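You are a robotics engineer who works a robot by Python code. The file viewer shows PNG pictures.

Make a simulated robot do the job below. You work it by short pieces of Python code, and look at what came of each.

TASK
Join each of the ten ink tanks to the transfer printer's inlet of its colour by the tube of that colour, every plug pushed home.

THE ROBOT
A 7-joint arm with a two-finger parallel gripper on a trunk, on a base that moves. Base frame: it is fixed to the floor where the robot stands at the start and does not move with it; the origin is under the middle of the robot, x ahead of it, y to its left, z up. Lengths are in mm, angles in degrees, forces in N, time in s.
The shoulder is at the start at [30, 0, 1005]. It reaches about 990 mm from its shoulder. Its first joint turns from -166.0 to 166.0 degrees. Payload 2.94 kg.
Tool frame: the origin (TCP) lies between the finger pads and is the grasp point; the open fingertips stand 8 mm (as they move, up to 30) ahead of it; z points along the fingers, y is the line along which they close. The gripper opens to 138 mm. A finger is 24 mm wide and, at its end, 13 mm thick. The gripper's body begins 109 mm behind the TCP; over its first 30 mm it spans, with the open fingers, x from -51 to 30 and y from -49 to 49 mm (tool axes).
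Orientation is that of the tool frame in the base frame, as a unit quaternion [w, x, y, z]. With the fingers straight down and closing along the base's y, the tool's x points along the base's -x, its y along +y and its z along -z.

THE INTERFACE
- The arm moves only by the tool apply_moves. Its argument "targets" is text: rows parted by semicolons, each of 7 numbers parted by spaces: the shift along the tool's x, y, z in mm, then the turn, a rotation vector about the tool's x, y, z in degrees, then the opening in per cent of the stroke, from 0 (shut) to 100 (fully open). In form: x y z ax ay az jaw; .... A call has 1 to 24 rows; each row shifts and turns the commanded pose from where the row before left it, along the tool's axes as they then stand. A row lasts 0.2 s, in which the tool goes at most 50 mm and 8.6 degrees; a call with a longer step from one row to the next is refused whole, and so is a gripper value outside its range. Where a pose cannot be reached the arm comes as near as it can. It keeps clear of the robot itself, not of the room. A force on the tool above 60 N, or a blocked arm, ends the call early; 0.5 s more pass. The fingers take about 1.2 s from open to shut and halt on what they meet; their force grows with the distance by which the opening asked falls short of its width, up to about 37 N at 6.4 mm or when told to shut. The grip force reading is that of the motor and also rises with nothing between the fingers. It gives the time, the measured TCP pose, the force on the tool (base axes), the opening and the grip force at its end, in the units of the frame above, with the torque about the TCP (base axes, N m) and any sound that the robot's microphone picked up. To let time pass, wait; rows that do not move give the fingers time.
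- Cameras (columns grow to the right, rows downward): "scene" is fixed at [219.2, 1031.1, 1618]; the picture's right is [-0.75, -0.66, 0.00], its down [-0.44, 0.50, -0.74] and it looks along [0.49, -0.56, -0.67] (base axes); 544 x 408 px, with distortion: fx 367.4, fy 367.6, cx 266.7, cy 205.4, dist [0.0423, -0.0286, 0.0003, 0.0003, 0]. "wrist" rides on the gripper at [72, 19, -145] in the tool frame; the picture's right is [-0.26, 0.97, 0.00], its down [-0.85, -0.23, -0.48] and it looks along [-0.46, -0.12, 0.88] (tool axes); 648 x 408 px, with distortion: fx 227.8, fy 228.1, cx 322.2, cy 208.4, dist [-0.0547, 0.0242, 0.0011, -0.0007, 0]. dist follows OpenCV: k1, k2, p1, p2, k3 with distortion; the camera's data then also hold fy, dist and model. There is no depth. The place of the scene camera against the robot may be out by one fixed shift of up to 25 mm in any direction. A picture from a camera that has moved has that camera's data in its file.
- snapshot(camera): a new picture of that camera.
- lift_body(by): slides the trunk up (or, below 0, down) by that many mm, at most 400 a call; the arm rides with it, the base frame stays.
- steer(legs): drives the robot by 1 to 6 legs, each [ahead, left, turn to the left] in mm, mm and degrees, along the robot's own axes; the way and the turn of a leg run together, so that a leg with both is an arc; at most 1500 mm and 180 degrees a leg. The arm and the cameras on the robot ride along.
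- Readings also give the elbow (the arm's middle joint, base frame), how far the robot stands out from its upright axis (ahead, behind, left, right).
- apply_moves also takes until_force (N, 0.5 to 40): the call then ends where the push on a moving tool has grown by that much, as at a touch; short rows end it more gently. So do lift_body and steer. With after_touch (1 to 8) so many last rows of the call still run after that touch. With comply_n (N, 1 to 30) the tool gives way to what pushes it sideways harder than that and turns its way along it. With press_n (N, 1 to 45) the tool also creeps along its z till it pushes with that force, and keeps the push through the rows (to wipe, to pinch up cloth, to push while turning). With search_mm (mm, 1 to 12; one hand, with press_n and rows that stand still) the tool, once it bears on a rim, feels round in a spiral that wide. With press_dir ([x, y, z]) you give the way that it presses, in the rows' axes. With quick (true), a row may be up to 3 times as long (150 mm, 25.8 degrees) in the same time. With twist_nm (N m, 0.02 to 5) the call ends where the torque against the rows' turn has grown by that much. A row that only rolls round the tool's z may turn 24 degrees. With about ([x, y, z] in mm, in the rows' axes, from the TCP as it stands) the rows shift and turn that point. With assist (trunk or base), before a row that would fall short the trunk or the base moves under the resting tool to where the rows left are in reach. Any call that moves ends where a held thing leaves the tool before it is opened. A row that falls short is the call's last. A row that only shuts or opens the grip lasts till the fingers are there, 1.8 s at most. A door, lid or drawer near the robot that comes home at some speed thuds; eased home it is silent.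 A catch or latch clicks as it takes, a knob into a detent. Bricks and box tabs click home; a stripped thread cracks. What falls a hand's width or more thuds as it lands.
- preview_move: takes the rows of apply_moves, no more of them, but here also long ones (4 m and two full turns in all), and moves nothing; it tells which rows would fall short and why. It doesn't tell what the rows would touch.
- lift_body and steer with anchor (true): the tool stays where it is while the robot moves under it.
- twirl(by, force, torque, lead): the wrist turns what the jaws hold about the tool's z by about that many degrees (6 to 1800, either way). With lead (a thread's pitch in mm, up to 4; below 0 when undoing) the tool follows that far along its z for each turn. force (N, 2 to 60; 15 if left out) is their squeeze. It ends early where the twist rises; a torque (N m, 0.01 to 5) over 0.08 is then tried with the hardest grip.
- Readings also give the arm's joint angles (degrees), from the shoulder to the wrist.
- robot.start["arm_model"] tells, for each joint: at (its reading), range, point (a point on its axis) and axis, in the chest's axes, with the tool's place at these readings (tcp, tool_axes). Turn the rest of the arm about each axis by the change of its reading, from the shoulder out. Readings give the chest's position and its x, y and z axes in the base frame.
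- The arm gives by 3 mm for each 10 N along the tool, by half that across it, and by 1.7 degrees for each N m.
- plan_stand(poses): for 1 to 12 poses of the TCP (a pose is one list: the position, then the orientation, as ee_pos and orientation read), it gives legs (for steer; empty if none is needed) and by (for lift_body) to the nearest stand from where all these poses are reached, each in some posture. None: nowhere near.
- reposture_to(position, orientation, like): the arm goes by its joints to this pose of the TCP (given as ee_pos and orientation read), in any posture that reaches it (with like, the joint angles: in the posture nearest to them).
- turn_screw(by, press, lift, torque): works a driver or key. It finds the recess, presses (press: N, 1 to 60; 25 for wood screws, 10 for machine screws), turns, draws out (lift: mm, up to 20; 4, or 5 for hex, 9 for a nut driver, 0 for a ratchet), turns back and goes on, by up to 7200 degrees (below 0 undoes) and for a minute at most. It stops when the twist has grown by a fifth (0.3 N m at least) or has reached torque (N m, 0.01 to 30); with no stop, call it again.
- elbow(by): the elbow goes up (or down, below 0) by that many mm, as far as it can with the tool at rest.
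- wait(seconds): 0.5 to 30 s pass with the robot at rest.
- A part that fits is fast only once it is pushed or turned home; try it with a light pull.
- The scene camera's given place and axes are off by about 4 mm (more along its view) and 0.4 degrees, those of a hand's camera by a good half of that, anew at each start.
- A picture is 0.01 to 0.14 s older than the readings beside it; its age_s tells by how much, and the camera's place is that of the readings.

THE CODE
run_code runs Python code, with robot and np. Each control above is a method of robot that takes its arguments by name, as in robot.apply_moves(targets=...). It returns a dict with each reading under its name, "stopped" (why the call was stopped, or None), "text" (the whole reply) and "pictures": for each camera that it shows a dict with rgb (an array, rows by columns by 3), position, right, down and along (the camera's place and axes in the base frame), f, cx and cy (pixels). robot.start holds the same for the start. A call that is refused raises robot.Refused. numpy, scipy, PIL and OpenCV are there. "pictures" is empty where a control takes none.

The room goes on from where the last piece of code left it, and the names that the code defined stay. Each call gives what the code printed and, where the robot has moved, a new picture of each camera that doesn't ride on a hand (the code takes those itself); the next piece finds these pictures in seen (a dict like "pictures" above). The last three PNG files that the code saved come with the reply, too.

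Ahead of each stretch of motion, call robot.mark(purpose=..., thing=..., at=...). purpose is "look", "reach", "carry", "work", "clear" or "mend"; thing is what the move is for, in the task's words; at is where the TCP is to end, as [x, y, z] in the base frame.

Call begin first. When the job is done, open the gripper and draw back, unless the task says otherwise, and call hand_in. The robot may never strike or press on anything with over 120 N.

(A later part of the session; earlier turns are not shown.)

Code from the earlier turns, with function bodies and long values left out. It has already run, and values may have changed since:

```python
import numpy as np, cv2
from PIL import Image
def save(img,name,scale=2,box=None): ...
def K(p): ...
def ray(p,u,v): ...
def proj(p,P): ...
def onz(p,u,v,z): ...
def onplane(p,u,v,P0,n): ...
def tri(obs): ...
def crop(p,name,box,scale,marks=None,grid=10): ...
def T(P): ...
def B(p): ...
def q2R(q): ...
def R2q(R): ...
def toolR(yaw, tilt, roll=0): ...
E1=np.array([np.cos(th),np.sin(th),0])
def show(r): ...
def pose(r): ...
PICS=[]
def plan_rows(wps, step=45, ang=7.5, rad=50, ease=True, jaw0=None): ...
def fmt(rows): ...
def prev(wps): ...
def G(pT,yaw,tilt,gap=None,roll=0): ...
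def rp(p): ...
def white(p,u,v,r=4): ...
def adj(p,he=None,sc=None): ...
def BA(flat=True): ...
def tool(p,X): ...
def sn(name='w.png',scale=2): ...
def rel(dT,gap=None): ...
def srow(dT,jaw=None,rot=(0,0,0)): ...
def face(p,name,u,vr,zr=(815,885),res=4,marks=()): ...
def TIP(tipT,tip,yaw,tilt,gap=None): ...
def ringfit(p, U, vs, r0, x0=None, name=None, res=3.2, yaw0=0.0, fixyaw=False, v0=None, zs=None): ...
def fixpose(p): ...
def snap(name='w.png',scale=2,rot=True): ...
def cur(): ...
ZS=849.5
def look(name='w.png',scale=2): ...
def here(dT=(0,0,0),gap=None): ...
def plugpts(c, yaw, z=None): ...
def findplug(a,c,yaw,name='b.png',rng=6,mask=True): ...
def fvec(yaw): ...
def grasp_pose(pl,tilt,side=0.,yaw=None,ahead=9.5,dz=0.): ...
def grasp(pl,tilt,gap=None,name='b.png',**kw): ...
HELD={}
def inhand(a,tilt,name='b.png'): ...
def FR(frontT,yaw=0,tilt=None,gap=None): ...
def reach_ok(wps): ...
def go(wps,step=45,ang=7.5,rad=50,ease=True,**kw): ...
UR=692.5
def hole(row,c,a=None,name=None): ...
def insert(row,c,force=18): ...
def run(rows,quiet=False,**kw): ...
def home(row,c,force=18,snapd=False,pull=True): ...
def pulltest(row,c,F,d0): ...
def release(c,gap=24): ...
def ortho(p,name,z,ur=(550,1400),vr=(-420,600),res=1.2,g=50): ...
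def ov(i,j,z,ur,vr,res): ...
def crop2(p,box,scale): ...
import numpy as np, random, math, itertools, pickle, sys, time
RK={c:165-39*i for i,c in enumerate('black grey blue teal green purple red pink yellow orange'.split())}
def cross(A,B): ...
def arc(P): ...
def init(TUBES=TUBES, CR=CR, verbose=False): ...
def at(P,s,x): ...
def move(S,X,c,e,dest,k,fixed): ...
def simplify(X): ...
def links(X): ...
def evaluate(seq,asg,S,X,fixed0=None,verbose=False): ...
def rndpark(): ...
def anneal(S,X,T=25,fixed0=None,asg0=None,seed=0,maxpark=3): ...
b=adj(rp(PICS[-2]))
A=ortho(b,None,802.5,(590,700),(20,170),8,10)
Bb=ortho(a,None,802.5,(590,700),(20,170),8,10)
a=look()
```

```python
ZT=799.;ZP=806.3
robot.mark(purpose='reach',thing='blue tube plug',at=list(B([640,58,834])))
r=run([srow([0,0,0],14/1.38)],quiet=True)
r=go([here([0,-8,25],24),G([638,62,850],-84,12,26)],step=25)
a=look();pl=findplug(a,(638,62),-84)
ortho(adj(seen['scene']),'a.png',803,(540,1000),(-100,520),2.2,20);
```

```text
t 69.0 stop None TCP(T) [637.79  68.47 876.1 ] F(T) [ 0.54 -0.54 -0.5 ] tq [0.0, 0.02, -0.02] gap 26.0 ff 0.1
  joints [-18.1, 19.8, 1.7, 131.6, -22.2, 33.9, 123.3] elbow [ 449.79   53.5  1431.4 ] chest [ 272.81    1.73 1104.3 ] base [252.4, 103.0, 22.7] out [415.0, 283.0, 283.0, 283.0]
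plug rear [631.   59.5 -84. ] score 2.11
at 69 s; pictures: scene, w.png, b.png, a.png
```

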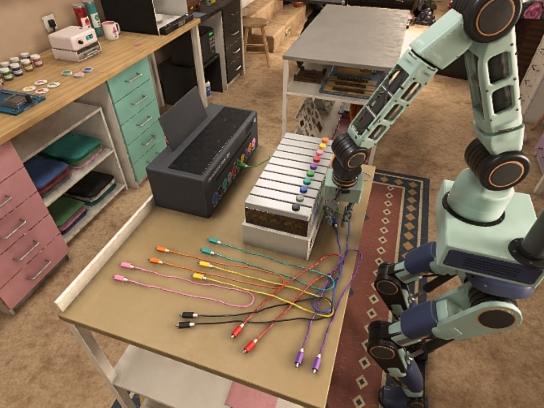

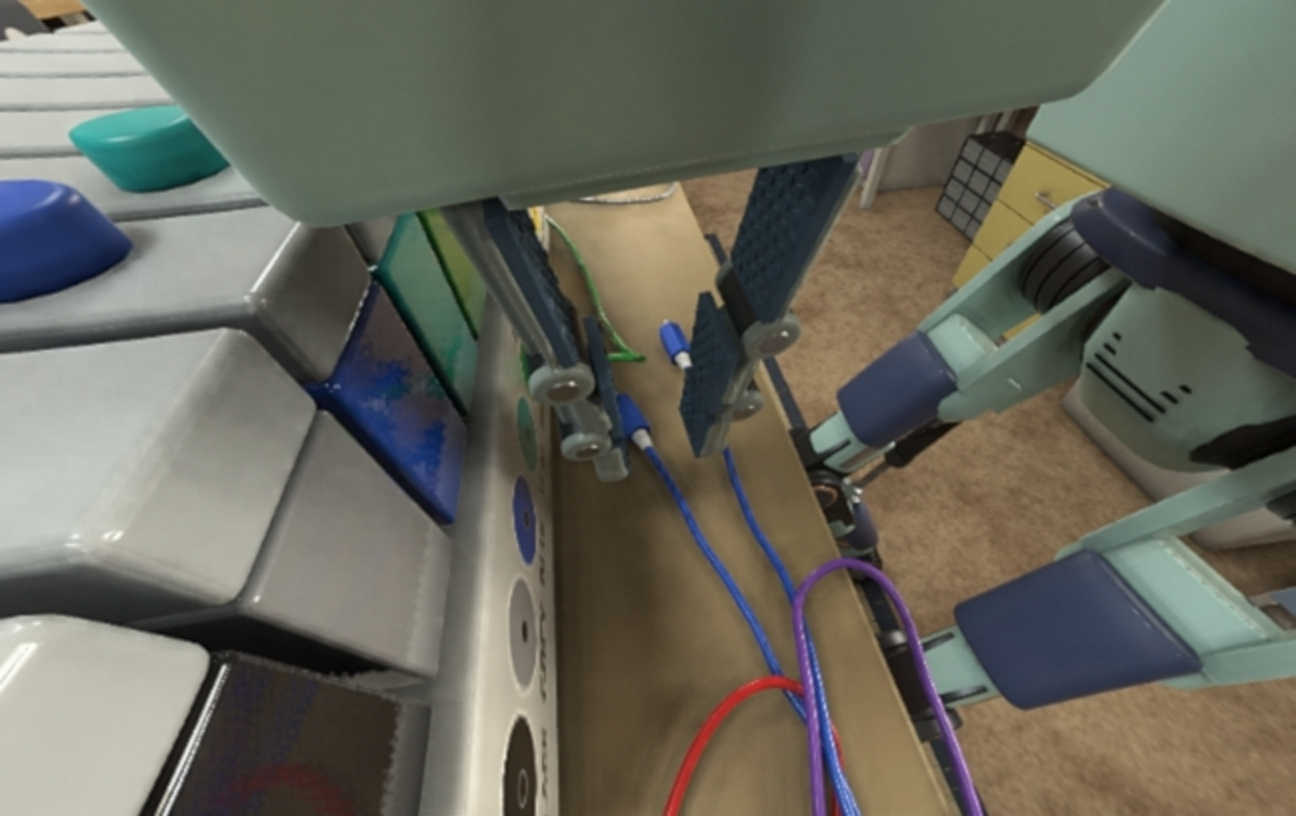

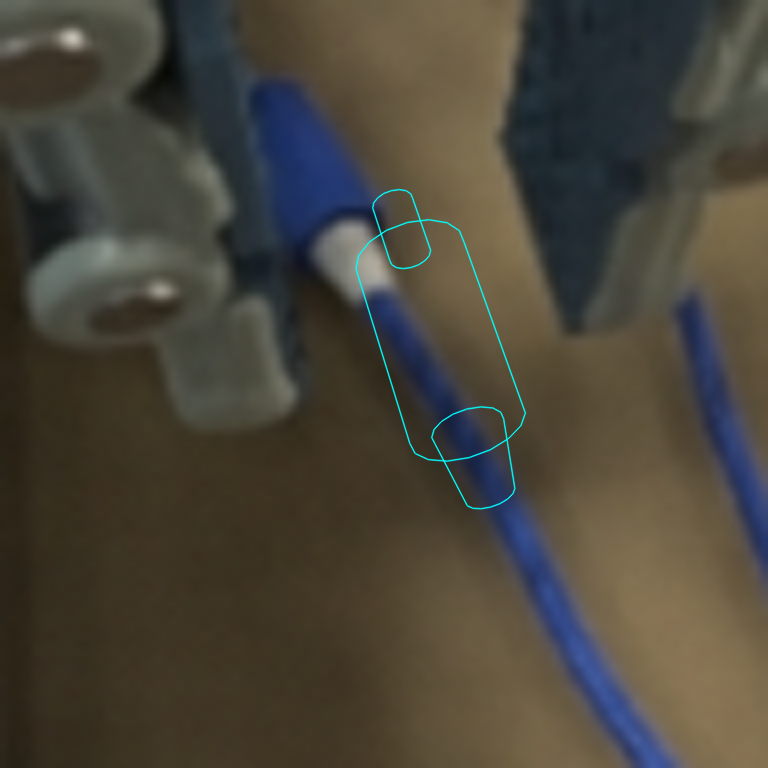

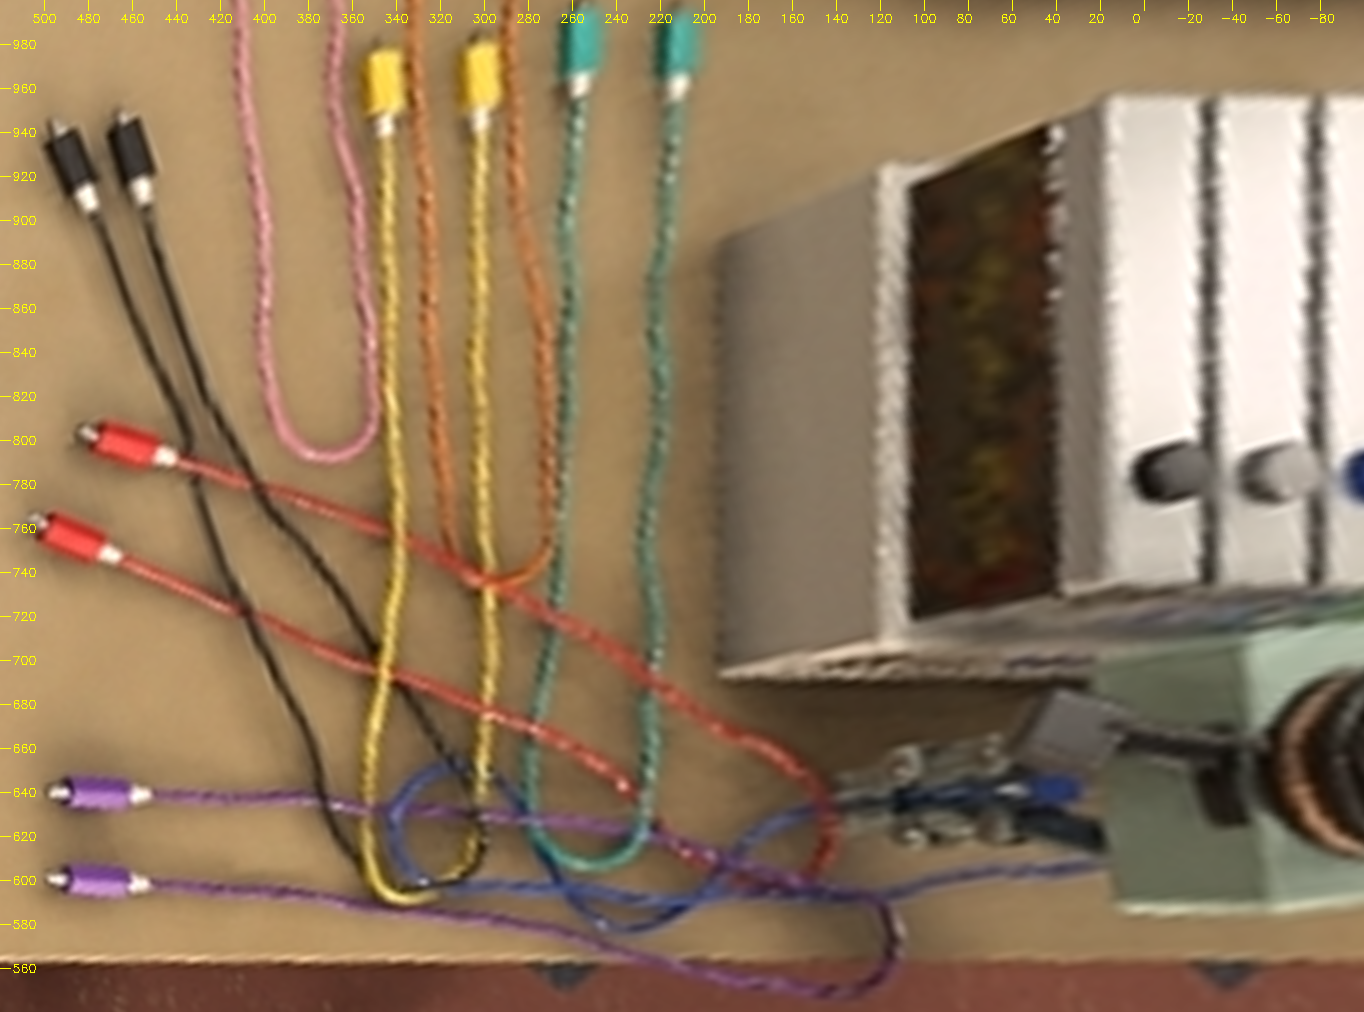

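```python
def findplug2(a,c,yaw,**k):
    x=findplug(a,c,yaw,name=None,rng=k.pop('rng',6));return findplug(a,x[:2],x[2],rng=2,**k)
print(T(onz(a,320.5,218.5,ZP)),T(onz(a,329,233,801.2)),T(onz(a,340,250,801.2)))
pl=findplug2(a,T(onz(a,319,215,ZP))[:2],-75)
def grasp_pose(pl,tilt,side=0.,yaw=None,ahead=8.5,dz=0.):
    yaw=pl[2] if yaw is None else yaw;R=toolR(yaw,tilt);t=np.radians(tilt)
    zt=ZT+30.2*np.cos(t)+12*np.sin(t)+2.3+dz
    zg=(zt-ZP)/np.cos(t)
    g=np.array([pl[0],pl[1],ZP])+fvec(pl[2])*ahead+fvec(yaw+90)*(side+1.8)
    return B(g)-R[:,2]*zg,R
Pg,Rg=grasp_pose(pl,18);print(T(Pg))
HELD['tilt']=18;HELD['front']=np.array([-16.,-2,33.5])
prev([(Pg-Rg[:,2]*40,Rg,None),(Pg,Rg,None),G([635,60,850],-70,18),G([640,80,860],-20,18),FR([UR-17,RK['blue'],ZS]),FR([UR,RK['blue'],ZS])])
ortho(adj(seen['scene']),'a.png',803,(540,1000),(-100,520),2.2,20);
```

```text
[641.41  31.26 806.3 ] [635.17  47.39 801.2 ] [627.75  68.42 801.2 ]
plug rear [648.36  32.43 -75.  ] score 0.00
plug rear [650.36  34.43 -75.  ] score 0.00
[651.99  35.3  833.73]
preview: every row is in reach
at 69 s; pictures: scene, b.png, a.png
```

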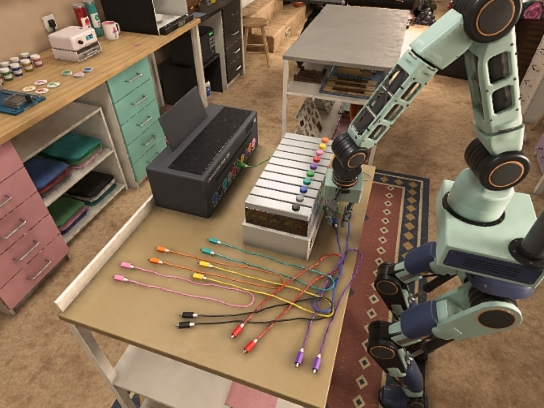

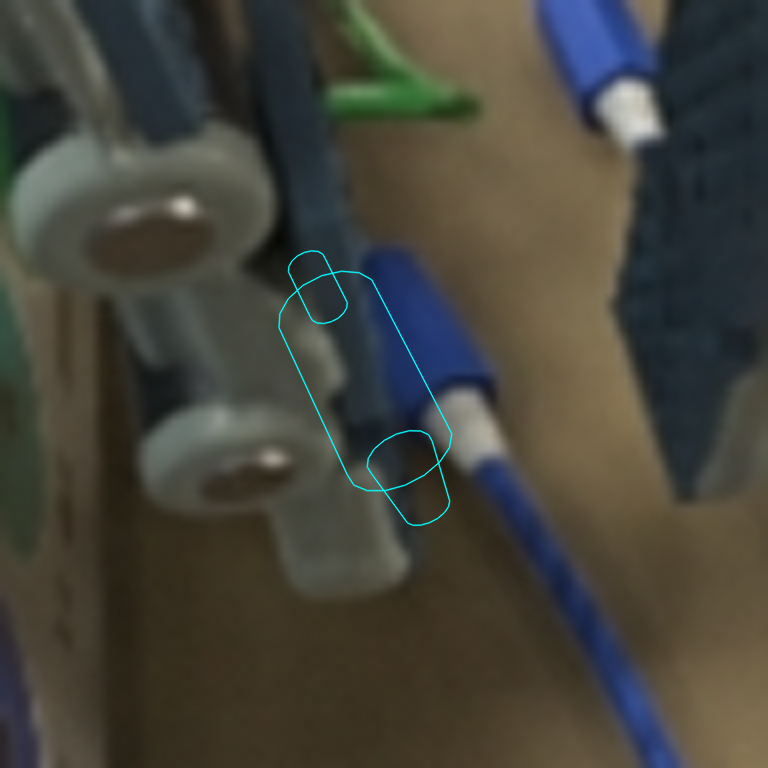

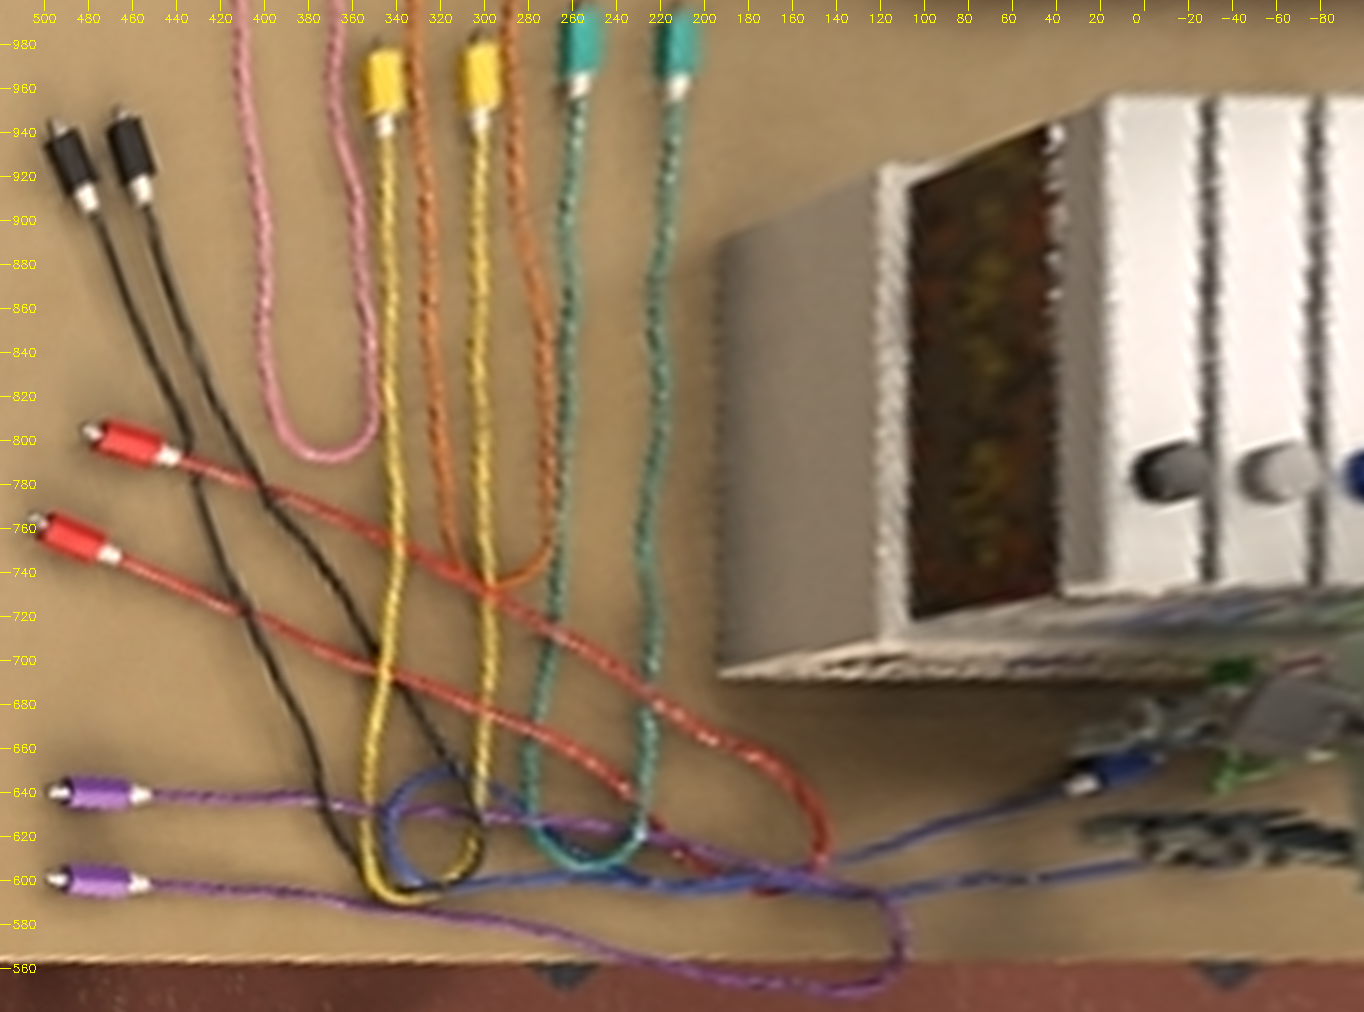

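```python
pl=findplug2(a,(642.7,27.3),-72,mask=False,rng=2,name='a.png')
assert abs(pl[0]-642.7)<3 and abs(pl[1]-27.3)<3
pl[2]=-73
def inhand(a,tilt,name='b.png'):
    R=a['R'];f=R@toolR(0,tilt).T@E1;fT=T(f);yaw=np.degrees(np.arctan2(fT[1],fT[0]))
    g=a['P']+R[:,2]*(a['P'][2]-ZP)/-R[2,2]-R[:,1]*1.8
    pl=findplug(a,(T(g)-fvec(yaw)*8.5)[:2],yaw,name=name,rng=2,mask=False)
    front=tool(a,B([pl[0],pl[1],806.6])+f*27);print('front in tool',front,'yaw diff',pl[2]-yaw)
    HELD.update(tilt=tilt,front=np.array([front[0],-2.0,front[2]]));return a
def grasp(pl,tilt,gap=None,name='b.png',h=22,**kw):
    P,R=grasp_pose(pl,tilt,**kw)
    wps=[(P-R[:,2]*h,R,gap),(P,R,None)];reach_ok(wps)
    rows=plan_rows(wps,step=22,rad=10)
    r=run(rows+[[0,0,0,0,0,0,0]])
    a=look(None);print('grasp err',T(a['P']-P))
    return inhand(a,tilt,name)
a=grasp(pl,18,gap=25,h=32);look()
```

```text
plug rear [644.7  29.3 -72. ] score 0.00
plug rear [641.95  28.8  -71.25] score 2.68
t 71.1 stop None TCP(T) [642.03  28.79 832.1 ] F(T) [-0.65  0.26 -0.3 ] tq [-0.04, 0.0, 0.0] gap 15.2 ff 36.8
  joints [-22.2, 26.4, -4.7, 135.3, -40.7, 24.5, 130.0] elbow [ 478.65   75.81 1413.1 ] chest [ 272.87    1.6  1103.6 ] base [252.4, 103.0, 22.7] out [414.0, 283.0, 283.0, 283.0]
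grasp err [-0.62 -0.76 -2.08]
plug rear [640.55  28.27 -73.11] score 2.25
front in tool [-17.99  -2.42  32.19] yaw diff 0.0
at 71 s; pictures: scene, a.png, b.png, w.png
```

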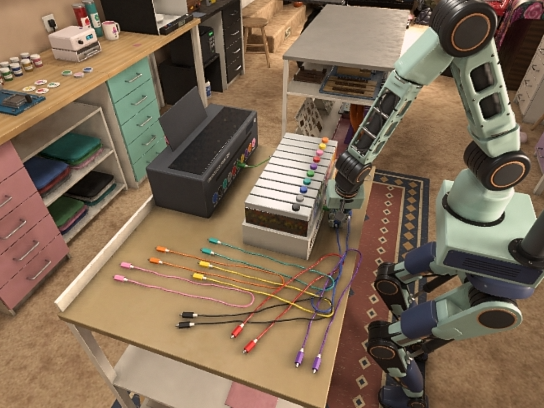

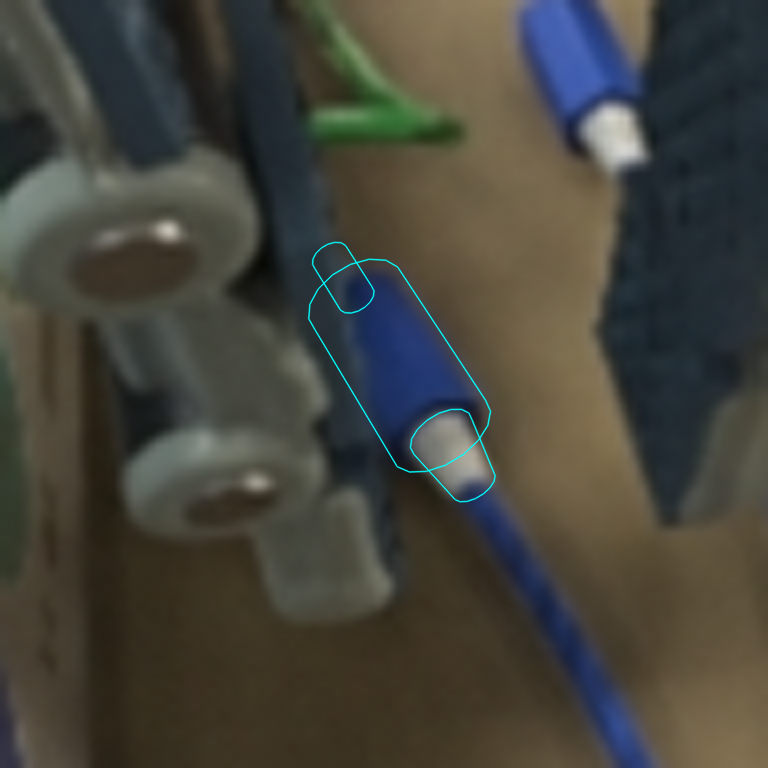

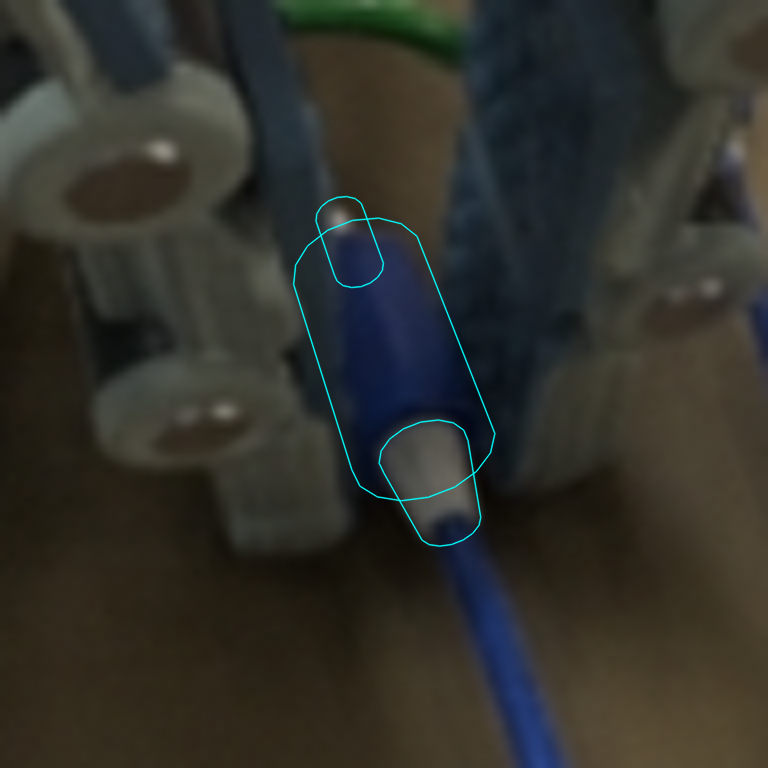

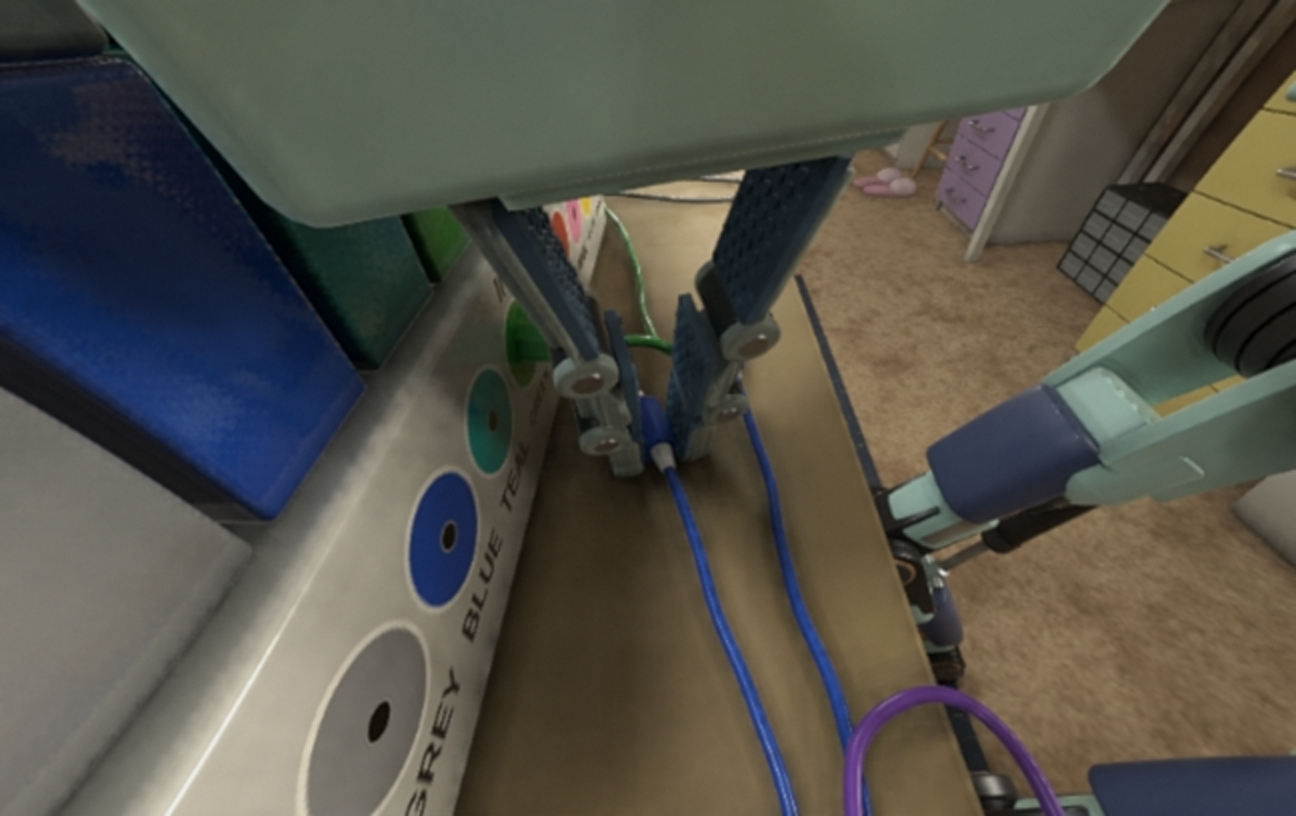

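```python
RK={c:v+1.3 for c,v in RK.items()};UR=691.8
wps=[G([638,48,820],-72,18),G([645,72,848],-40,18),FR([UR-16,RK['blue'],ZS])]
robot.mark(purpose='carry',thing='blue tube plug to the blue tank',at=list(wps[-1][0]))
r=go(wps,step=25,ang=6.5)
H,a,d=hole('R','blue');look()
```

```text
t 74.4 stop None TCP(T) [645.85  90.55 874.8 ] F(T) [ 0.74 -0.3  -0.8 ] tq [-0.06, 0.01, -0.02] gap 15.2 ff 36.9
  joints [-16.1, 13.0, 2.3, 146.0, -63.1, 7.3, 80.7] elbow [ 409.98   38.52 1448.5 ] chest [ 272.91    1.69 1103.6 ] base [252.4, 103.0, 22.7] out [395.0, 283.0, 283.0, 283.0]
ringfit [-0.54 -0.63  0.38  0.08 15.79  0.11] sd [0.1  0.05 0.09 0.03 0.03 0.03] n 313 mad 0.1722995739422917
hole T [691.26  87.67 849.88] in tool [-33.84  -2.7   38.18] to go [16.93 -0.67 -0.61]
at 74 s; pictures: scene, w.png
```

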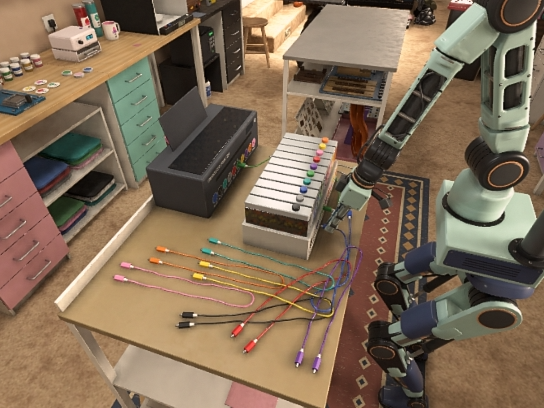

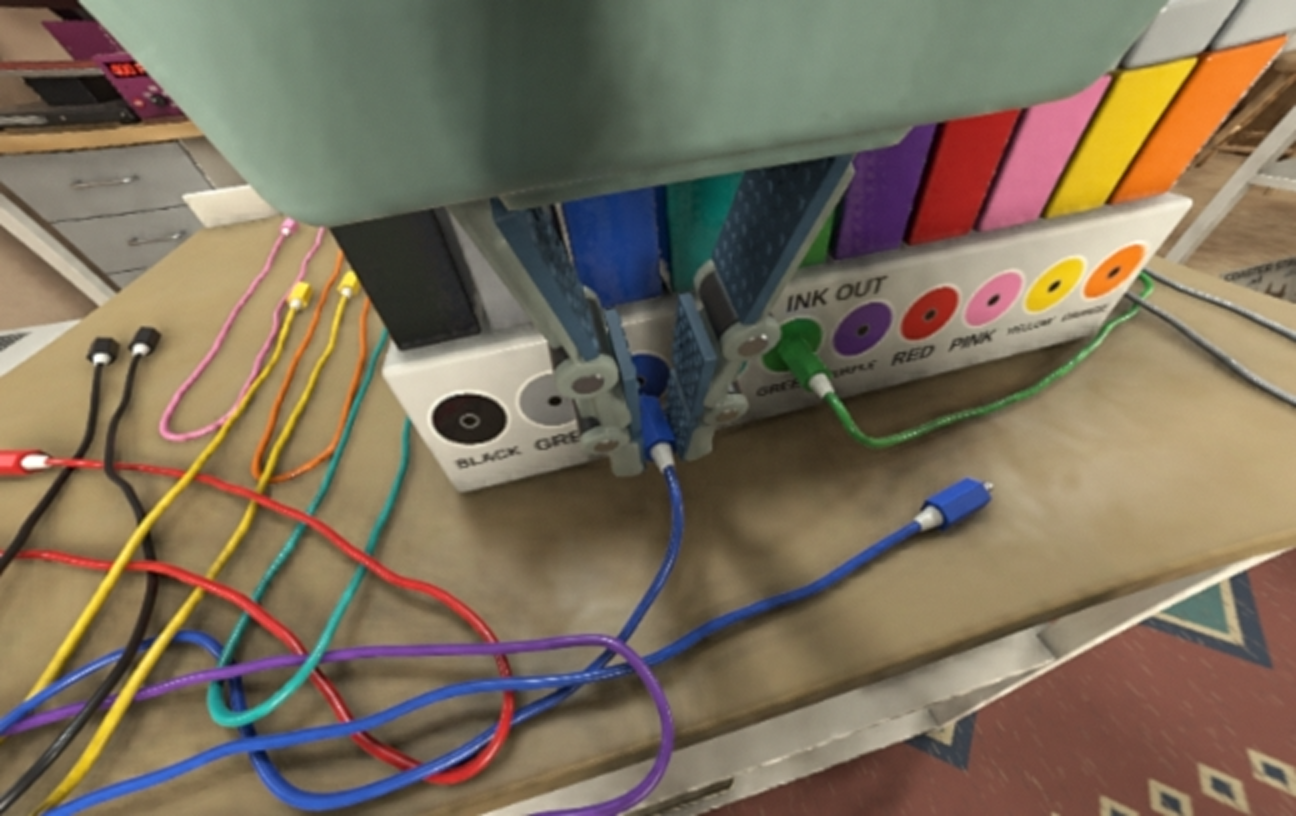

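```python
def plug_in(row,c):
    res=insert(row,c)
    if not res: return False
    return pulltest(row,c,*res)
ok=plug_in('R','blue');a=look()
```

```text
ringfit [-0.54 -0.63  0.38  0.08 15.79  0.11] sd [0.1  0.05 0.09 0.03 0.03 0.03] n 313 mad 0.1722995739422917
hole T [691.26  87.67 849.88] in tool [-33.84  -2.7   38.18] to go [16.93 -0.67 -0.61]
F [-3.7  -0.88  1.3 ]
ringfit [ 1.4   0.42  1.19  0.15 15.79  0.28] sd [0.09 0.05 0.09 0.03 0.03 0.03] n 333 mad 0.18818223664078104
hole T [693.2   88.72 850.69] in tool [-24.6   -1.41  34.9 ] to go [ 7.13  0.58 -0.47]
  >> ['heard: snap']
F [-12.37  -0.18   3.1 ] snap True
ringfit [ 0.53 -0.81  0.33  0.1  15.78  0.18] sd [0.08 0.05 0.09 0.03 0.03 0.03] n 337 mad 0.164064725197159
hole T [692.33  87.49 849.83] in tool [-17.91  -1.68  31.51] to go [-0.29  0.33  0.62]
pull 9.862885009702117 [ 5.94 -0.71 -3.82]
ringfit [-0.37 -0.98  1.59  0.15 15.78  0.12] sd [0.09 0.05 0.09 0.03 0.03 0.03] n 336 mad 0.16993327573905948
hole T [691.43  87.32 851.09] in tool [-17.82  -1.74  32.18] to go [-0.17  0.26 -0.05]
HELD
at 78 s; pictures: scene, w.png
```

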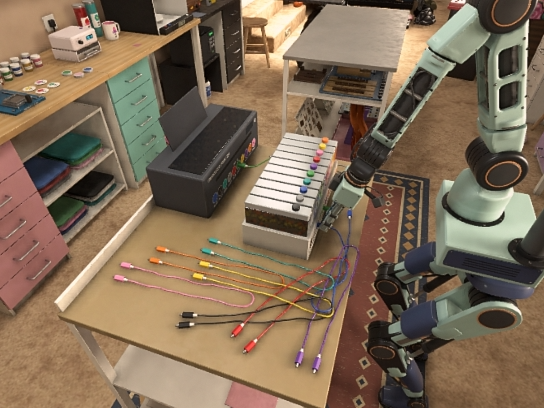

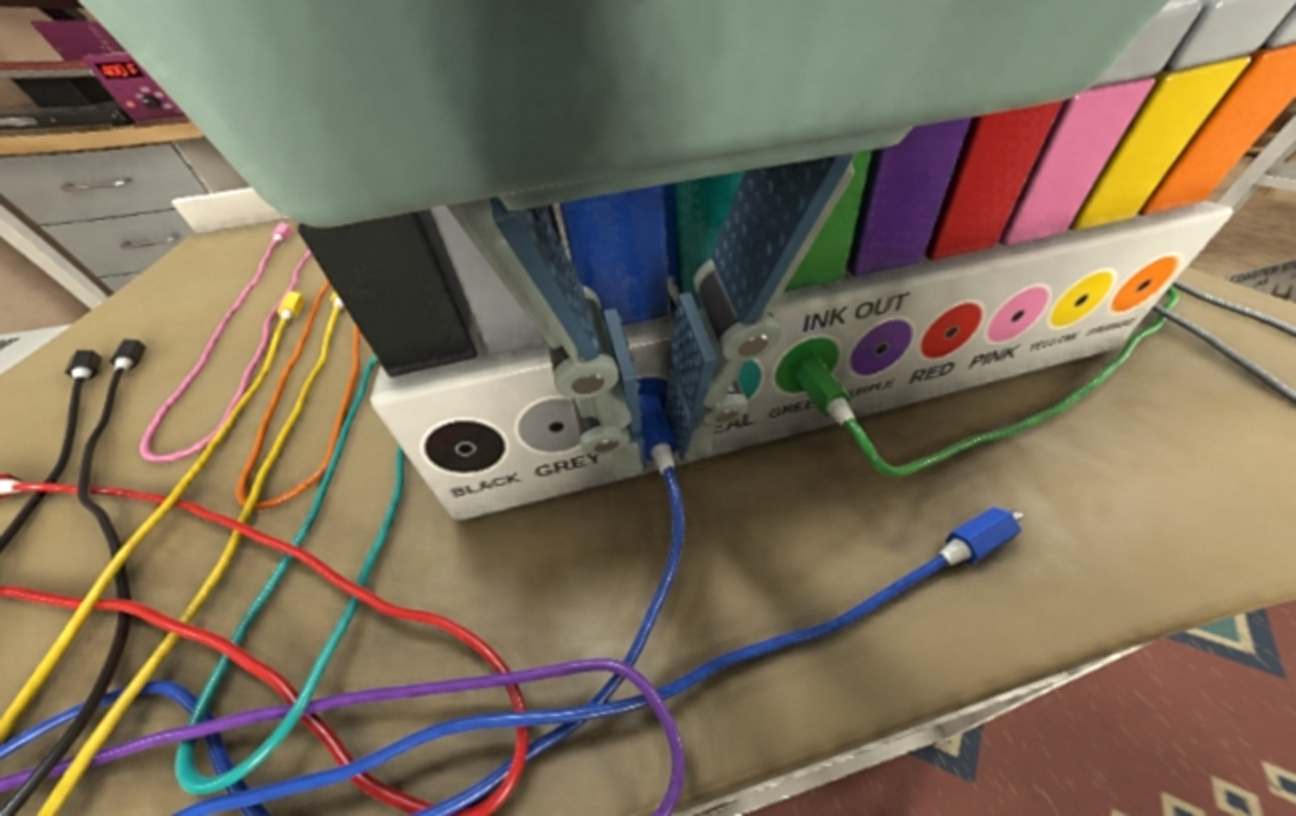

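```python
def pulltest(row,c,F,d0):
    b=-F[0]*(.55 if row=='R' else .62)+1.6
    r=run([srow([-b/3,0,0])]*3+[srow([0,0,0])]*3,quiet=True);Fm=T(r['mean force']);print('pull',b,Fm);pop='pop' in r['text']
    if Fm[0]<1.2 and not pop:
        b=(2.8-Fm[0])*.6;r=run([srow([-b,0,0])]+[srow([0,0,0])]*3,quiet=True);Fm=T(r['mean force']);print('pull more',b,Fm);pop='pop' in r['text']
    H,a,d=hole(row,c);ok=not pop and abs(d[0]-d0[0])<.8 and Fm[0]>1
    print('HELD' if ok else 'CHECK');return ok
release('blue')
robot.mark(purpose='reach',thing='grey tube plug',at=list(B([942,-234,833])))
r=go([here([0,0,50]),G([665,70,1000],0,12),G([760,-60,1030],5,10,30),G([930,-240,1010],15,10),G([950,-245,885],15,10)],step=45,rad=70)
a=look()
```

```text
t 82.9 stop None TCP(T) [ 942.98 -246.61  906.1 ] F(T) [-0.17 -0.15 -0.7 ] tq [-0.03, -0.02, -0.01] gap 29.6 ff 0.1
  joints [28.9, 55.7, 9.4, 57.7, -1.6, 59.4, -37.9] elbow [ 584.39 -143.25 1283.4 ] chest [ 272.7     2.53 1104.  ] base [252.4, 103.0, 22.7] out [701.0, 283.0, 283.0, 318.0]
at 83 s; pictures: scene, w.png
```

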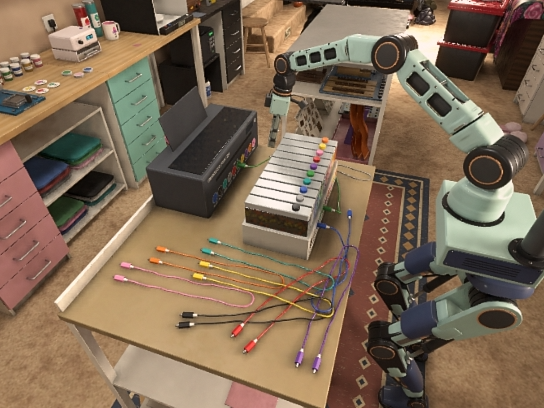

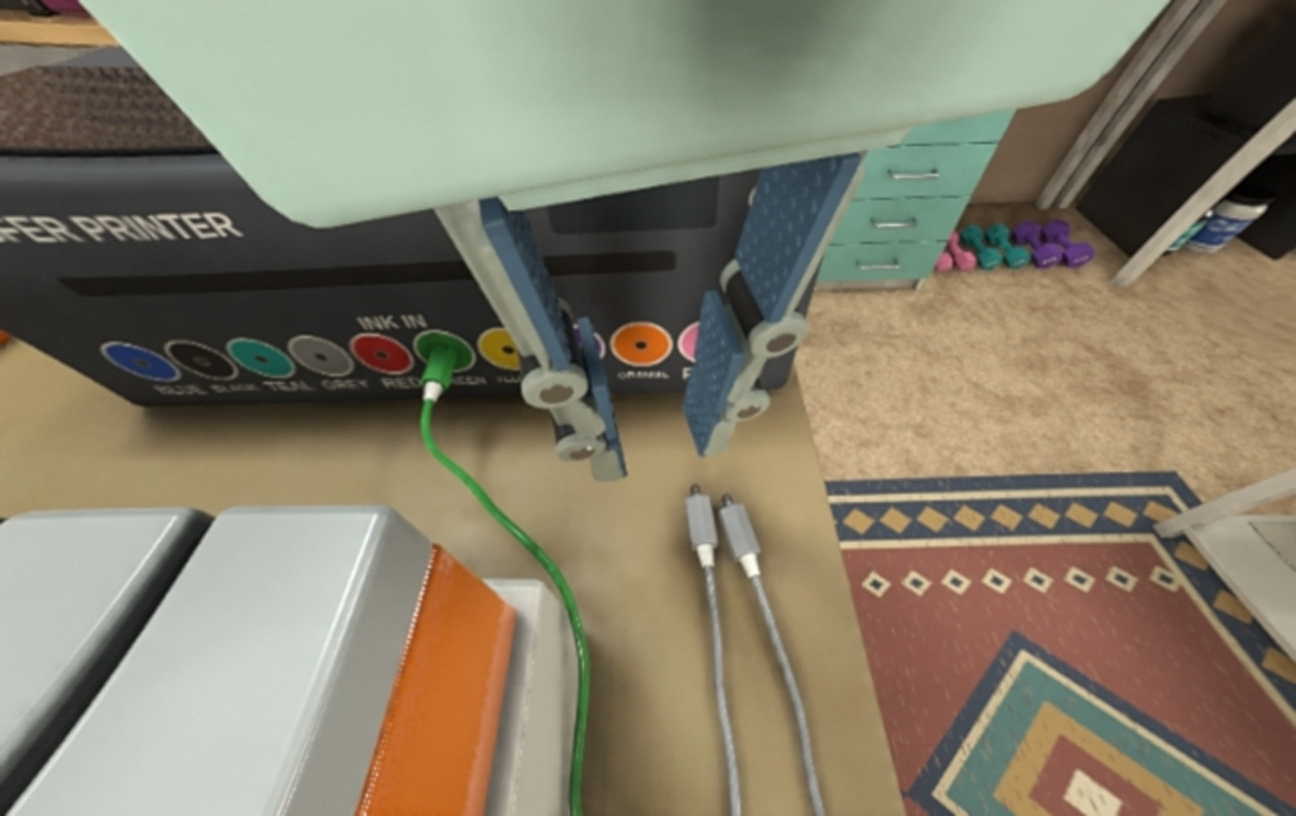

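```python
c1=T(onz(a,353,276,ZP));c2=T(onz(a,374.5,281,ZP));print(c1,c2)
g1=findplug2(a,c1[:2]+[3,0],0,rng=2,name=None);g2=findplug2(a,c2[:2]+[3,0],8,rng=2,name=None)
ortho(a,'a.png',803,(800,1040),(-340,-100),5,10);
print('table edge',T(onz(a,413,245,ZT)),T(onz(a,450,400,ZT)),'rack corner',T(onz(a,272,292,883)),'tank',T(onz(a,196,254,964)))
s_=adj(seen['scene']);crop(s_,'b.png',(225,130,380,240),8,marks=proj(s_,[onz(a,*uv,z) for uv in((213,215),(250,258),(283,297)) for z in (810,830,850)]))
```

```text
[ 926.58 -269.39  806.3 ] [ 921.12 -290.45  806.3 ]
plug rear [ 930.08 -268.64    4.5 ] score 1.45
plug rear [ 930.08 -268.64    4.5 ] score 1.45
plug rear [ 924.62 -289.7    12.5 ] score 1.43
plug rear [ 924.62 -289.7    12.5 ] score 1.43
table edge [ 962.87 -339.73  799.  ] [ 829.42 -338.93  799.  ] rack corner [ 890.16 -209.9   883.  ] tank [ 880.96 -203.1   964.  ]
at 83 s; pictures: a.png, b.png
```

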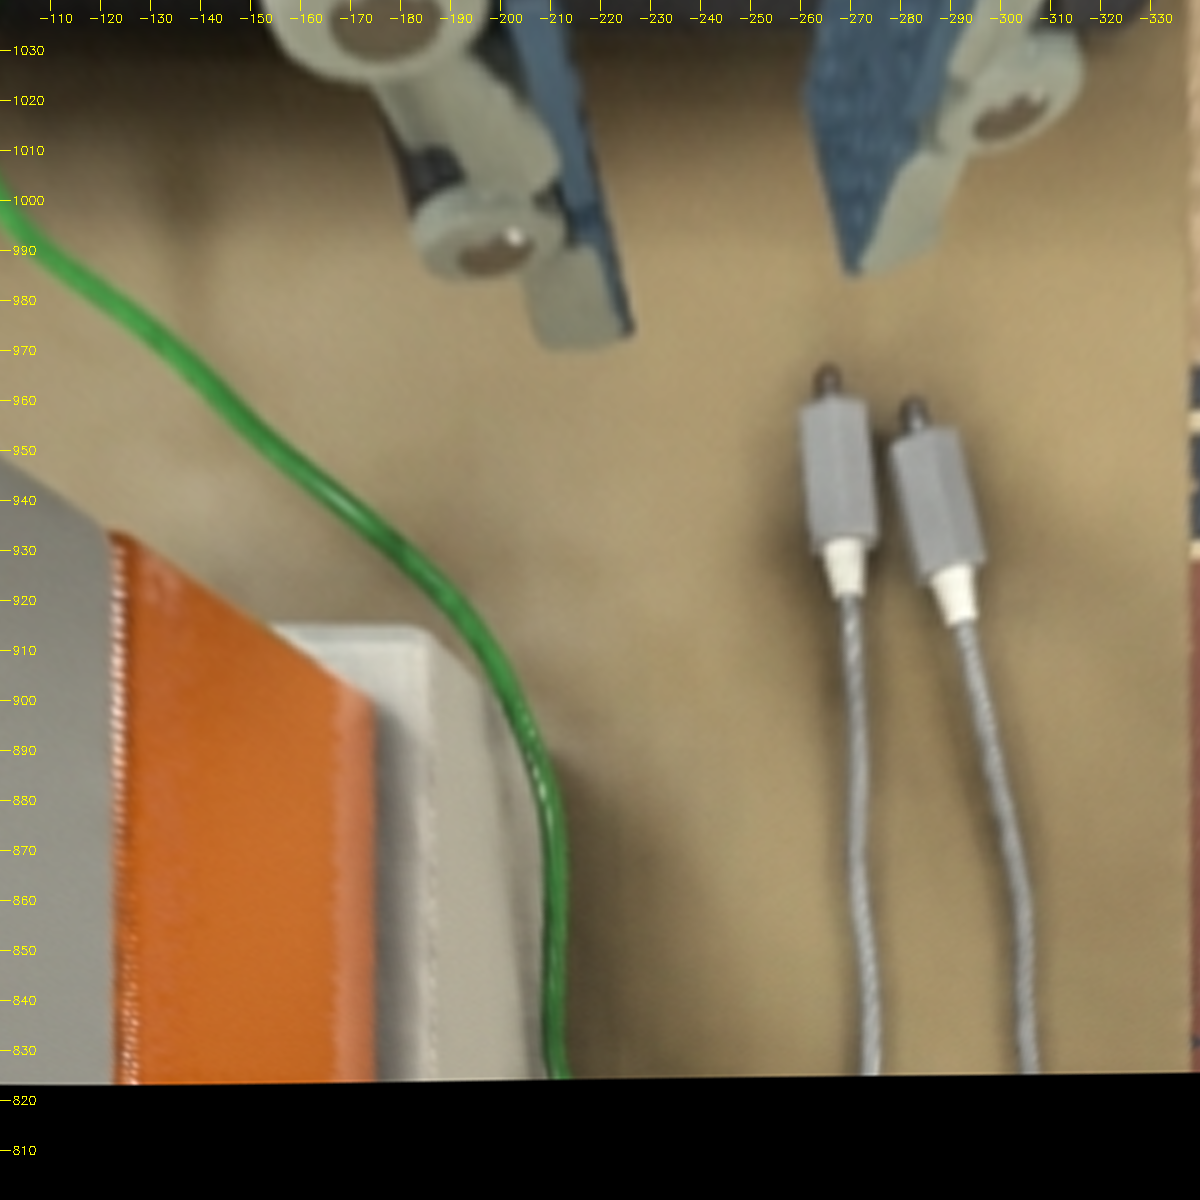

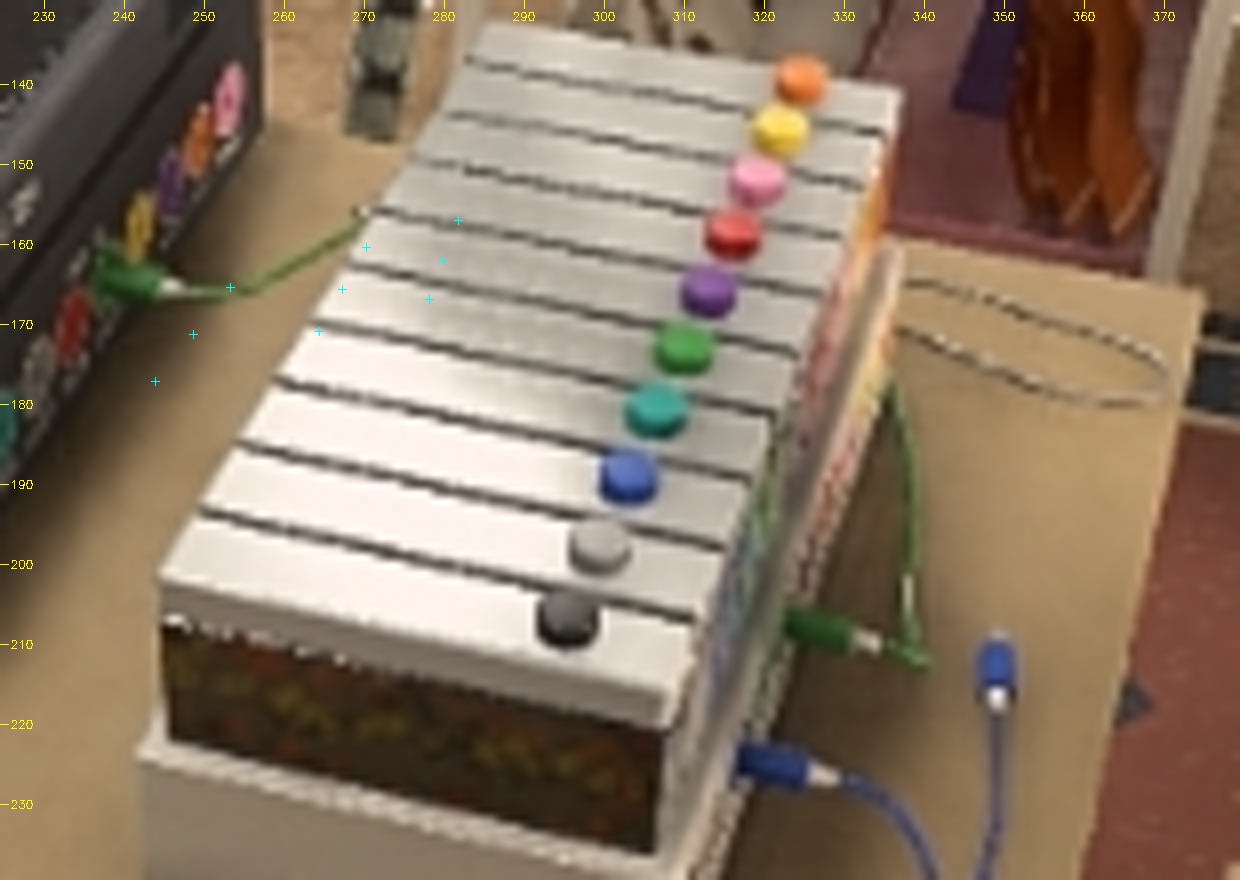

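```python
robot.mark(purpose='work',thing='grey tube plug, nudge it apart from its twin',at=list(B([897,-250,831])))
r=go([G([897,-268.5,832],8,0,14,roll=3)],step=30)
a=look();P,R=cur()
ft=[P+R@np.array([x,y,30.2]) for x in(-12,12) for y in(-1.8-7,-1.8-20,-1.8+7)]
print([T(p_) for p_ in ft])
im=ortho(a,None,803,(840,990),(-330,-220),7,10)
for p_ in ft:
    t_=T(p_);cv2.drawMarker(im,(int((-220-t_[1])*7),int((990-t_[0])*7)),(0,255,255),cv2.MARKER_CROSS,9,1)
Image.fromarray(im).save('a.png')
```

```text
t 84.2 stop None TCP(T) [ 894.37 -268.16  858.4 ] F(T) [-0.09  0.04  0.2 ] tq [0.03, 0.0, 0.0] gap 13.6 ff 0.0
  joints [28.9, 60.3, 5.6, 55.9, -2.5, 65.5, -32.4] elbow [ 595.63 -153.61 1250.9 ] chest [ 272.44    2.42 1104.  ] base [252.4, 103.0, 22.7] out [672.0, 283.0, 283.0, 341.0]
[array([ 909.49, -273.56,  827.82]), array([ 911.3 , -286.41,  827.13]), array([ 907.54, -259.71,  828.56]), array([ 885.72, -276.9 ,  827.77]), array([ 887.53, -289.75,  827.08]), array([ 883.78, -263.05,  828.52])]
at 84 s; pictures: scene, w.png, a.png
```

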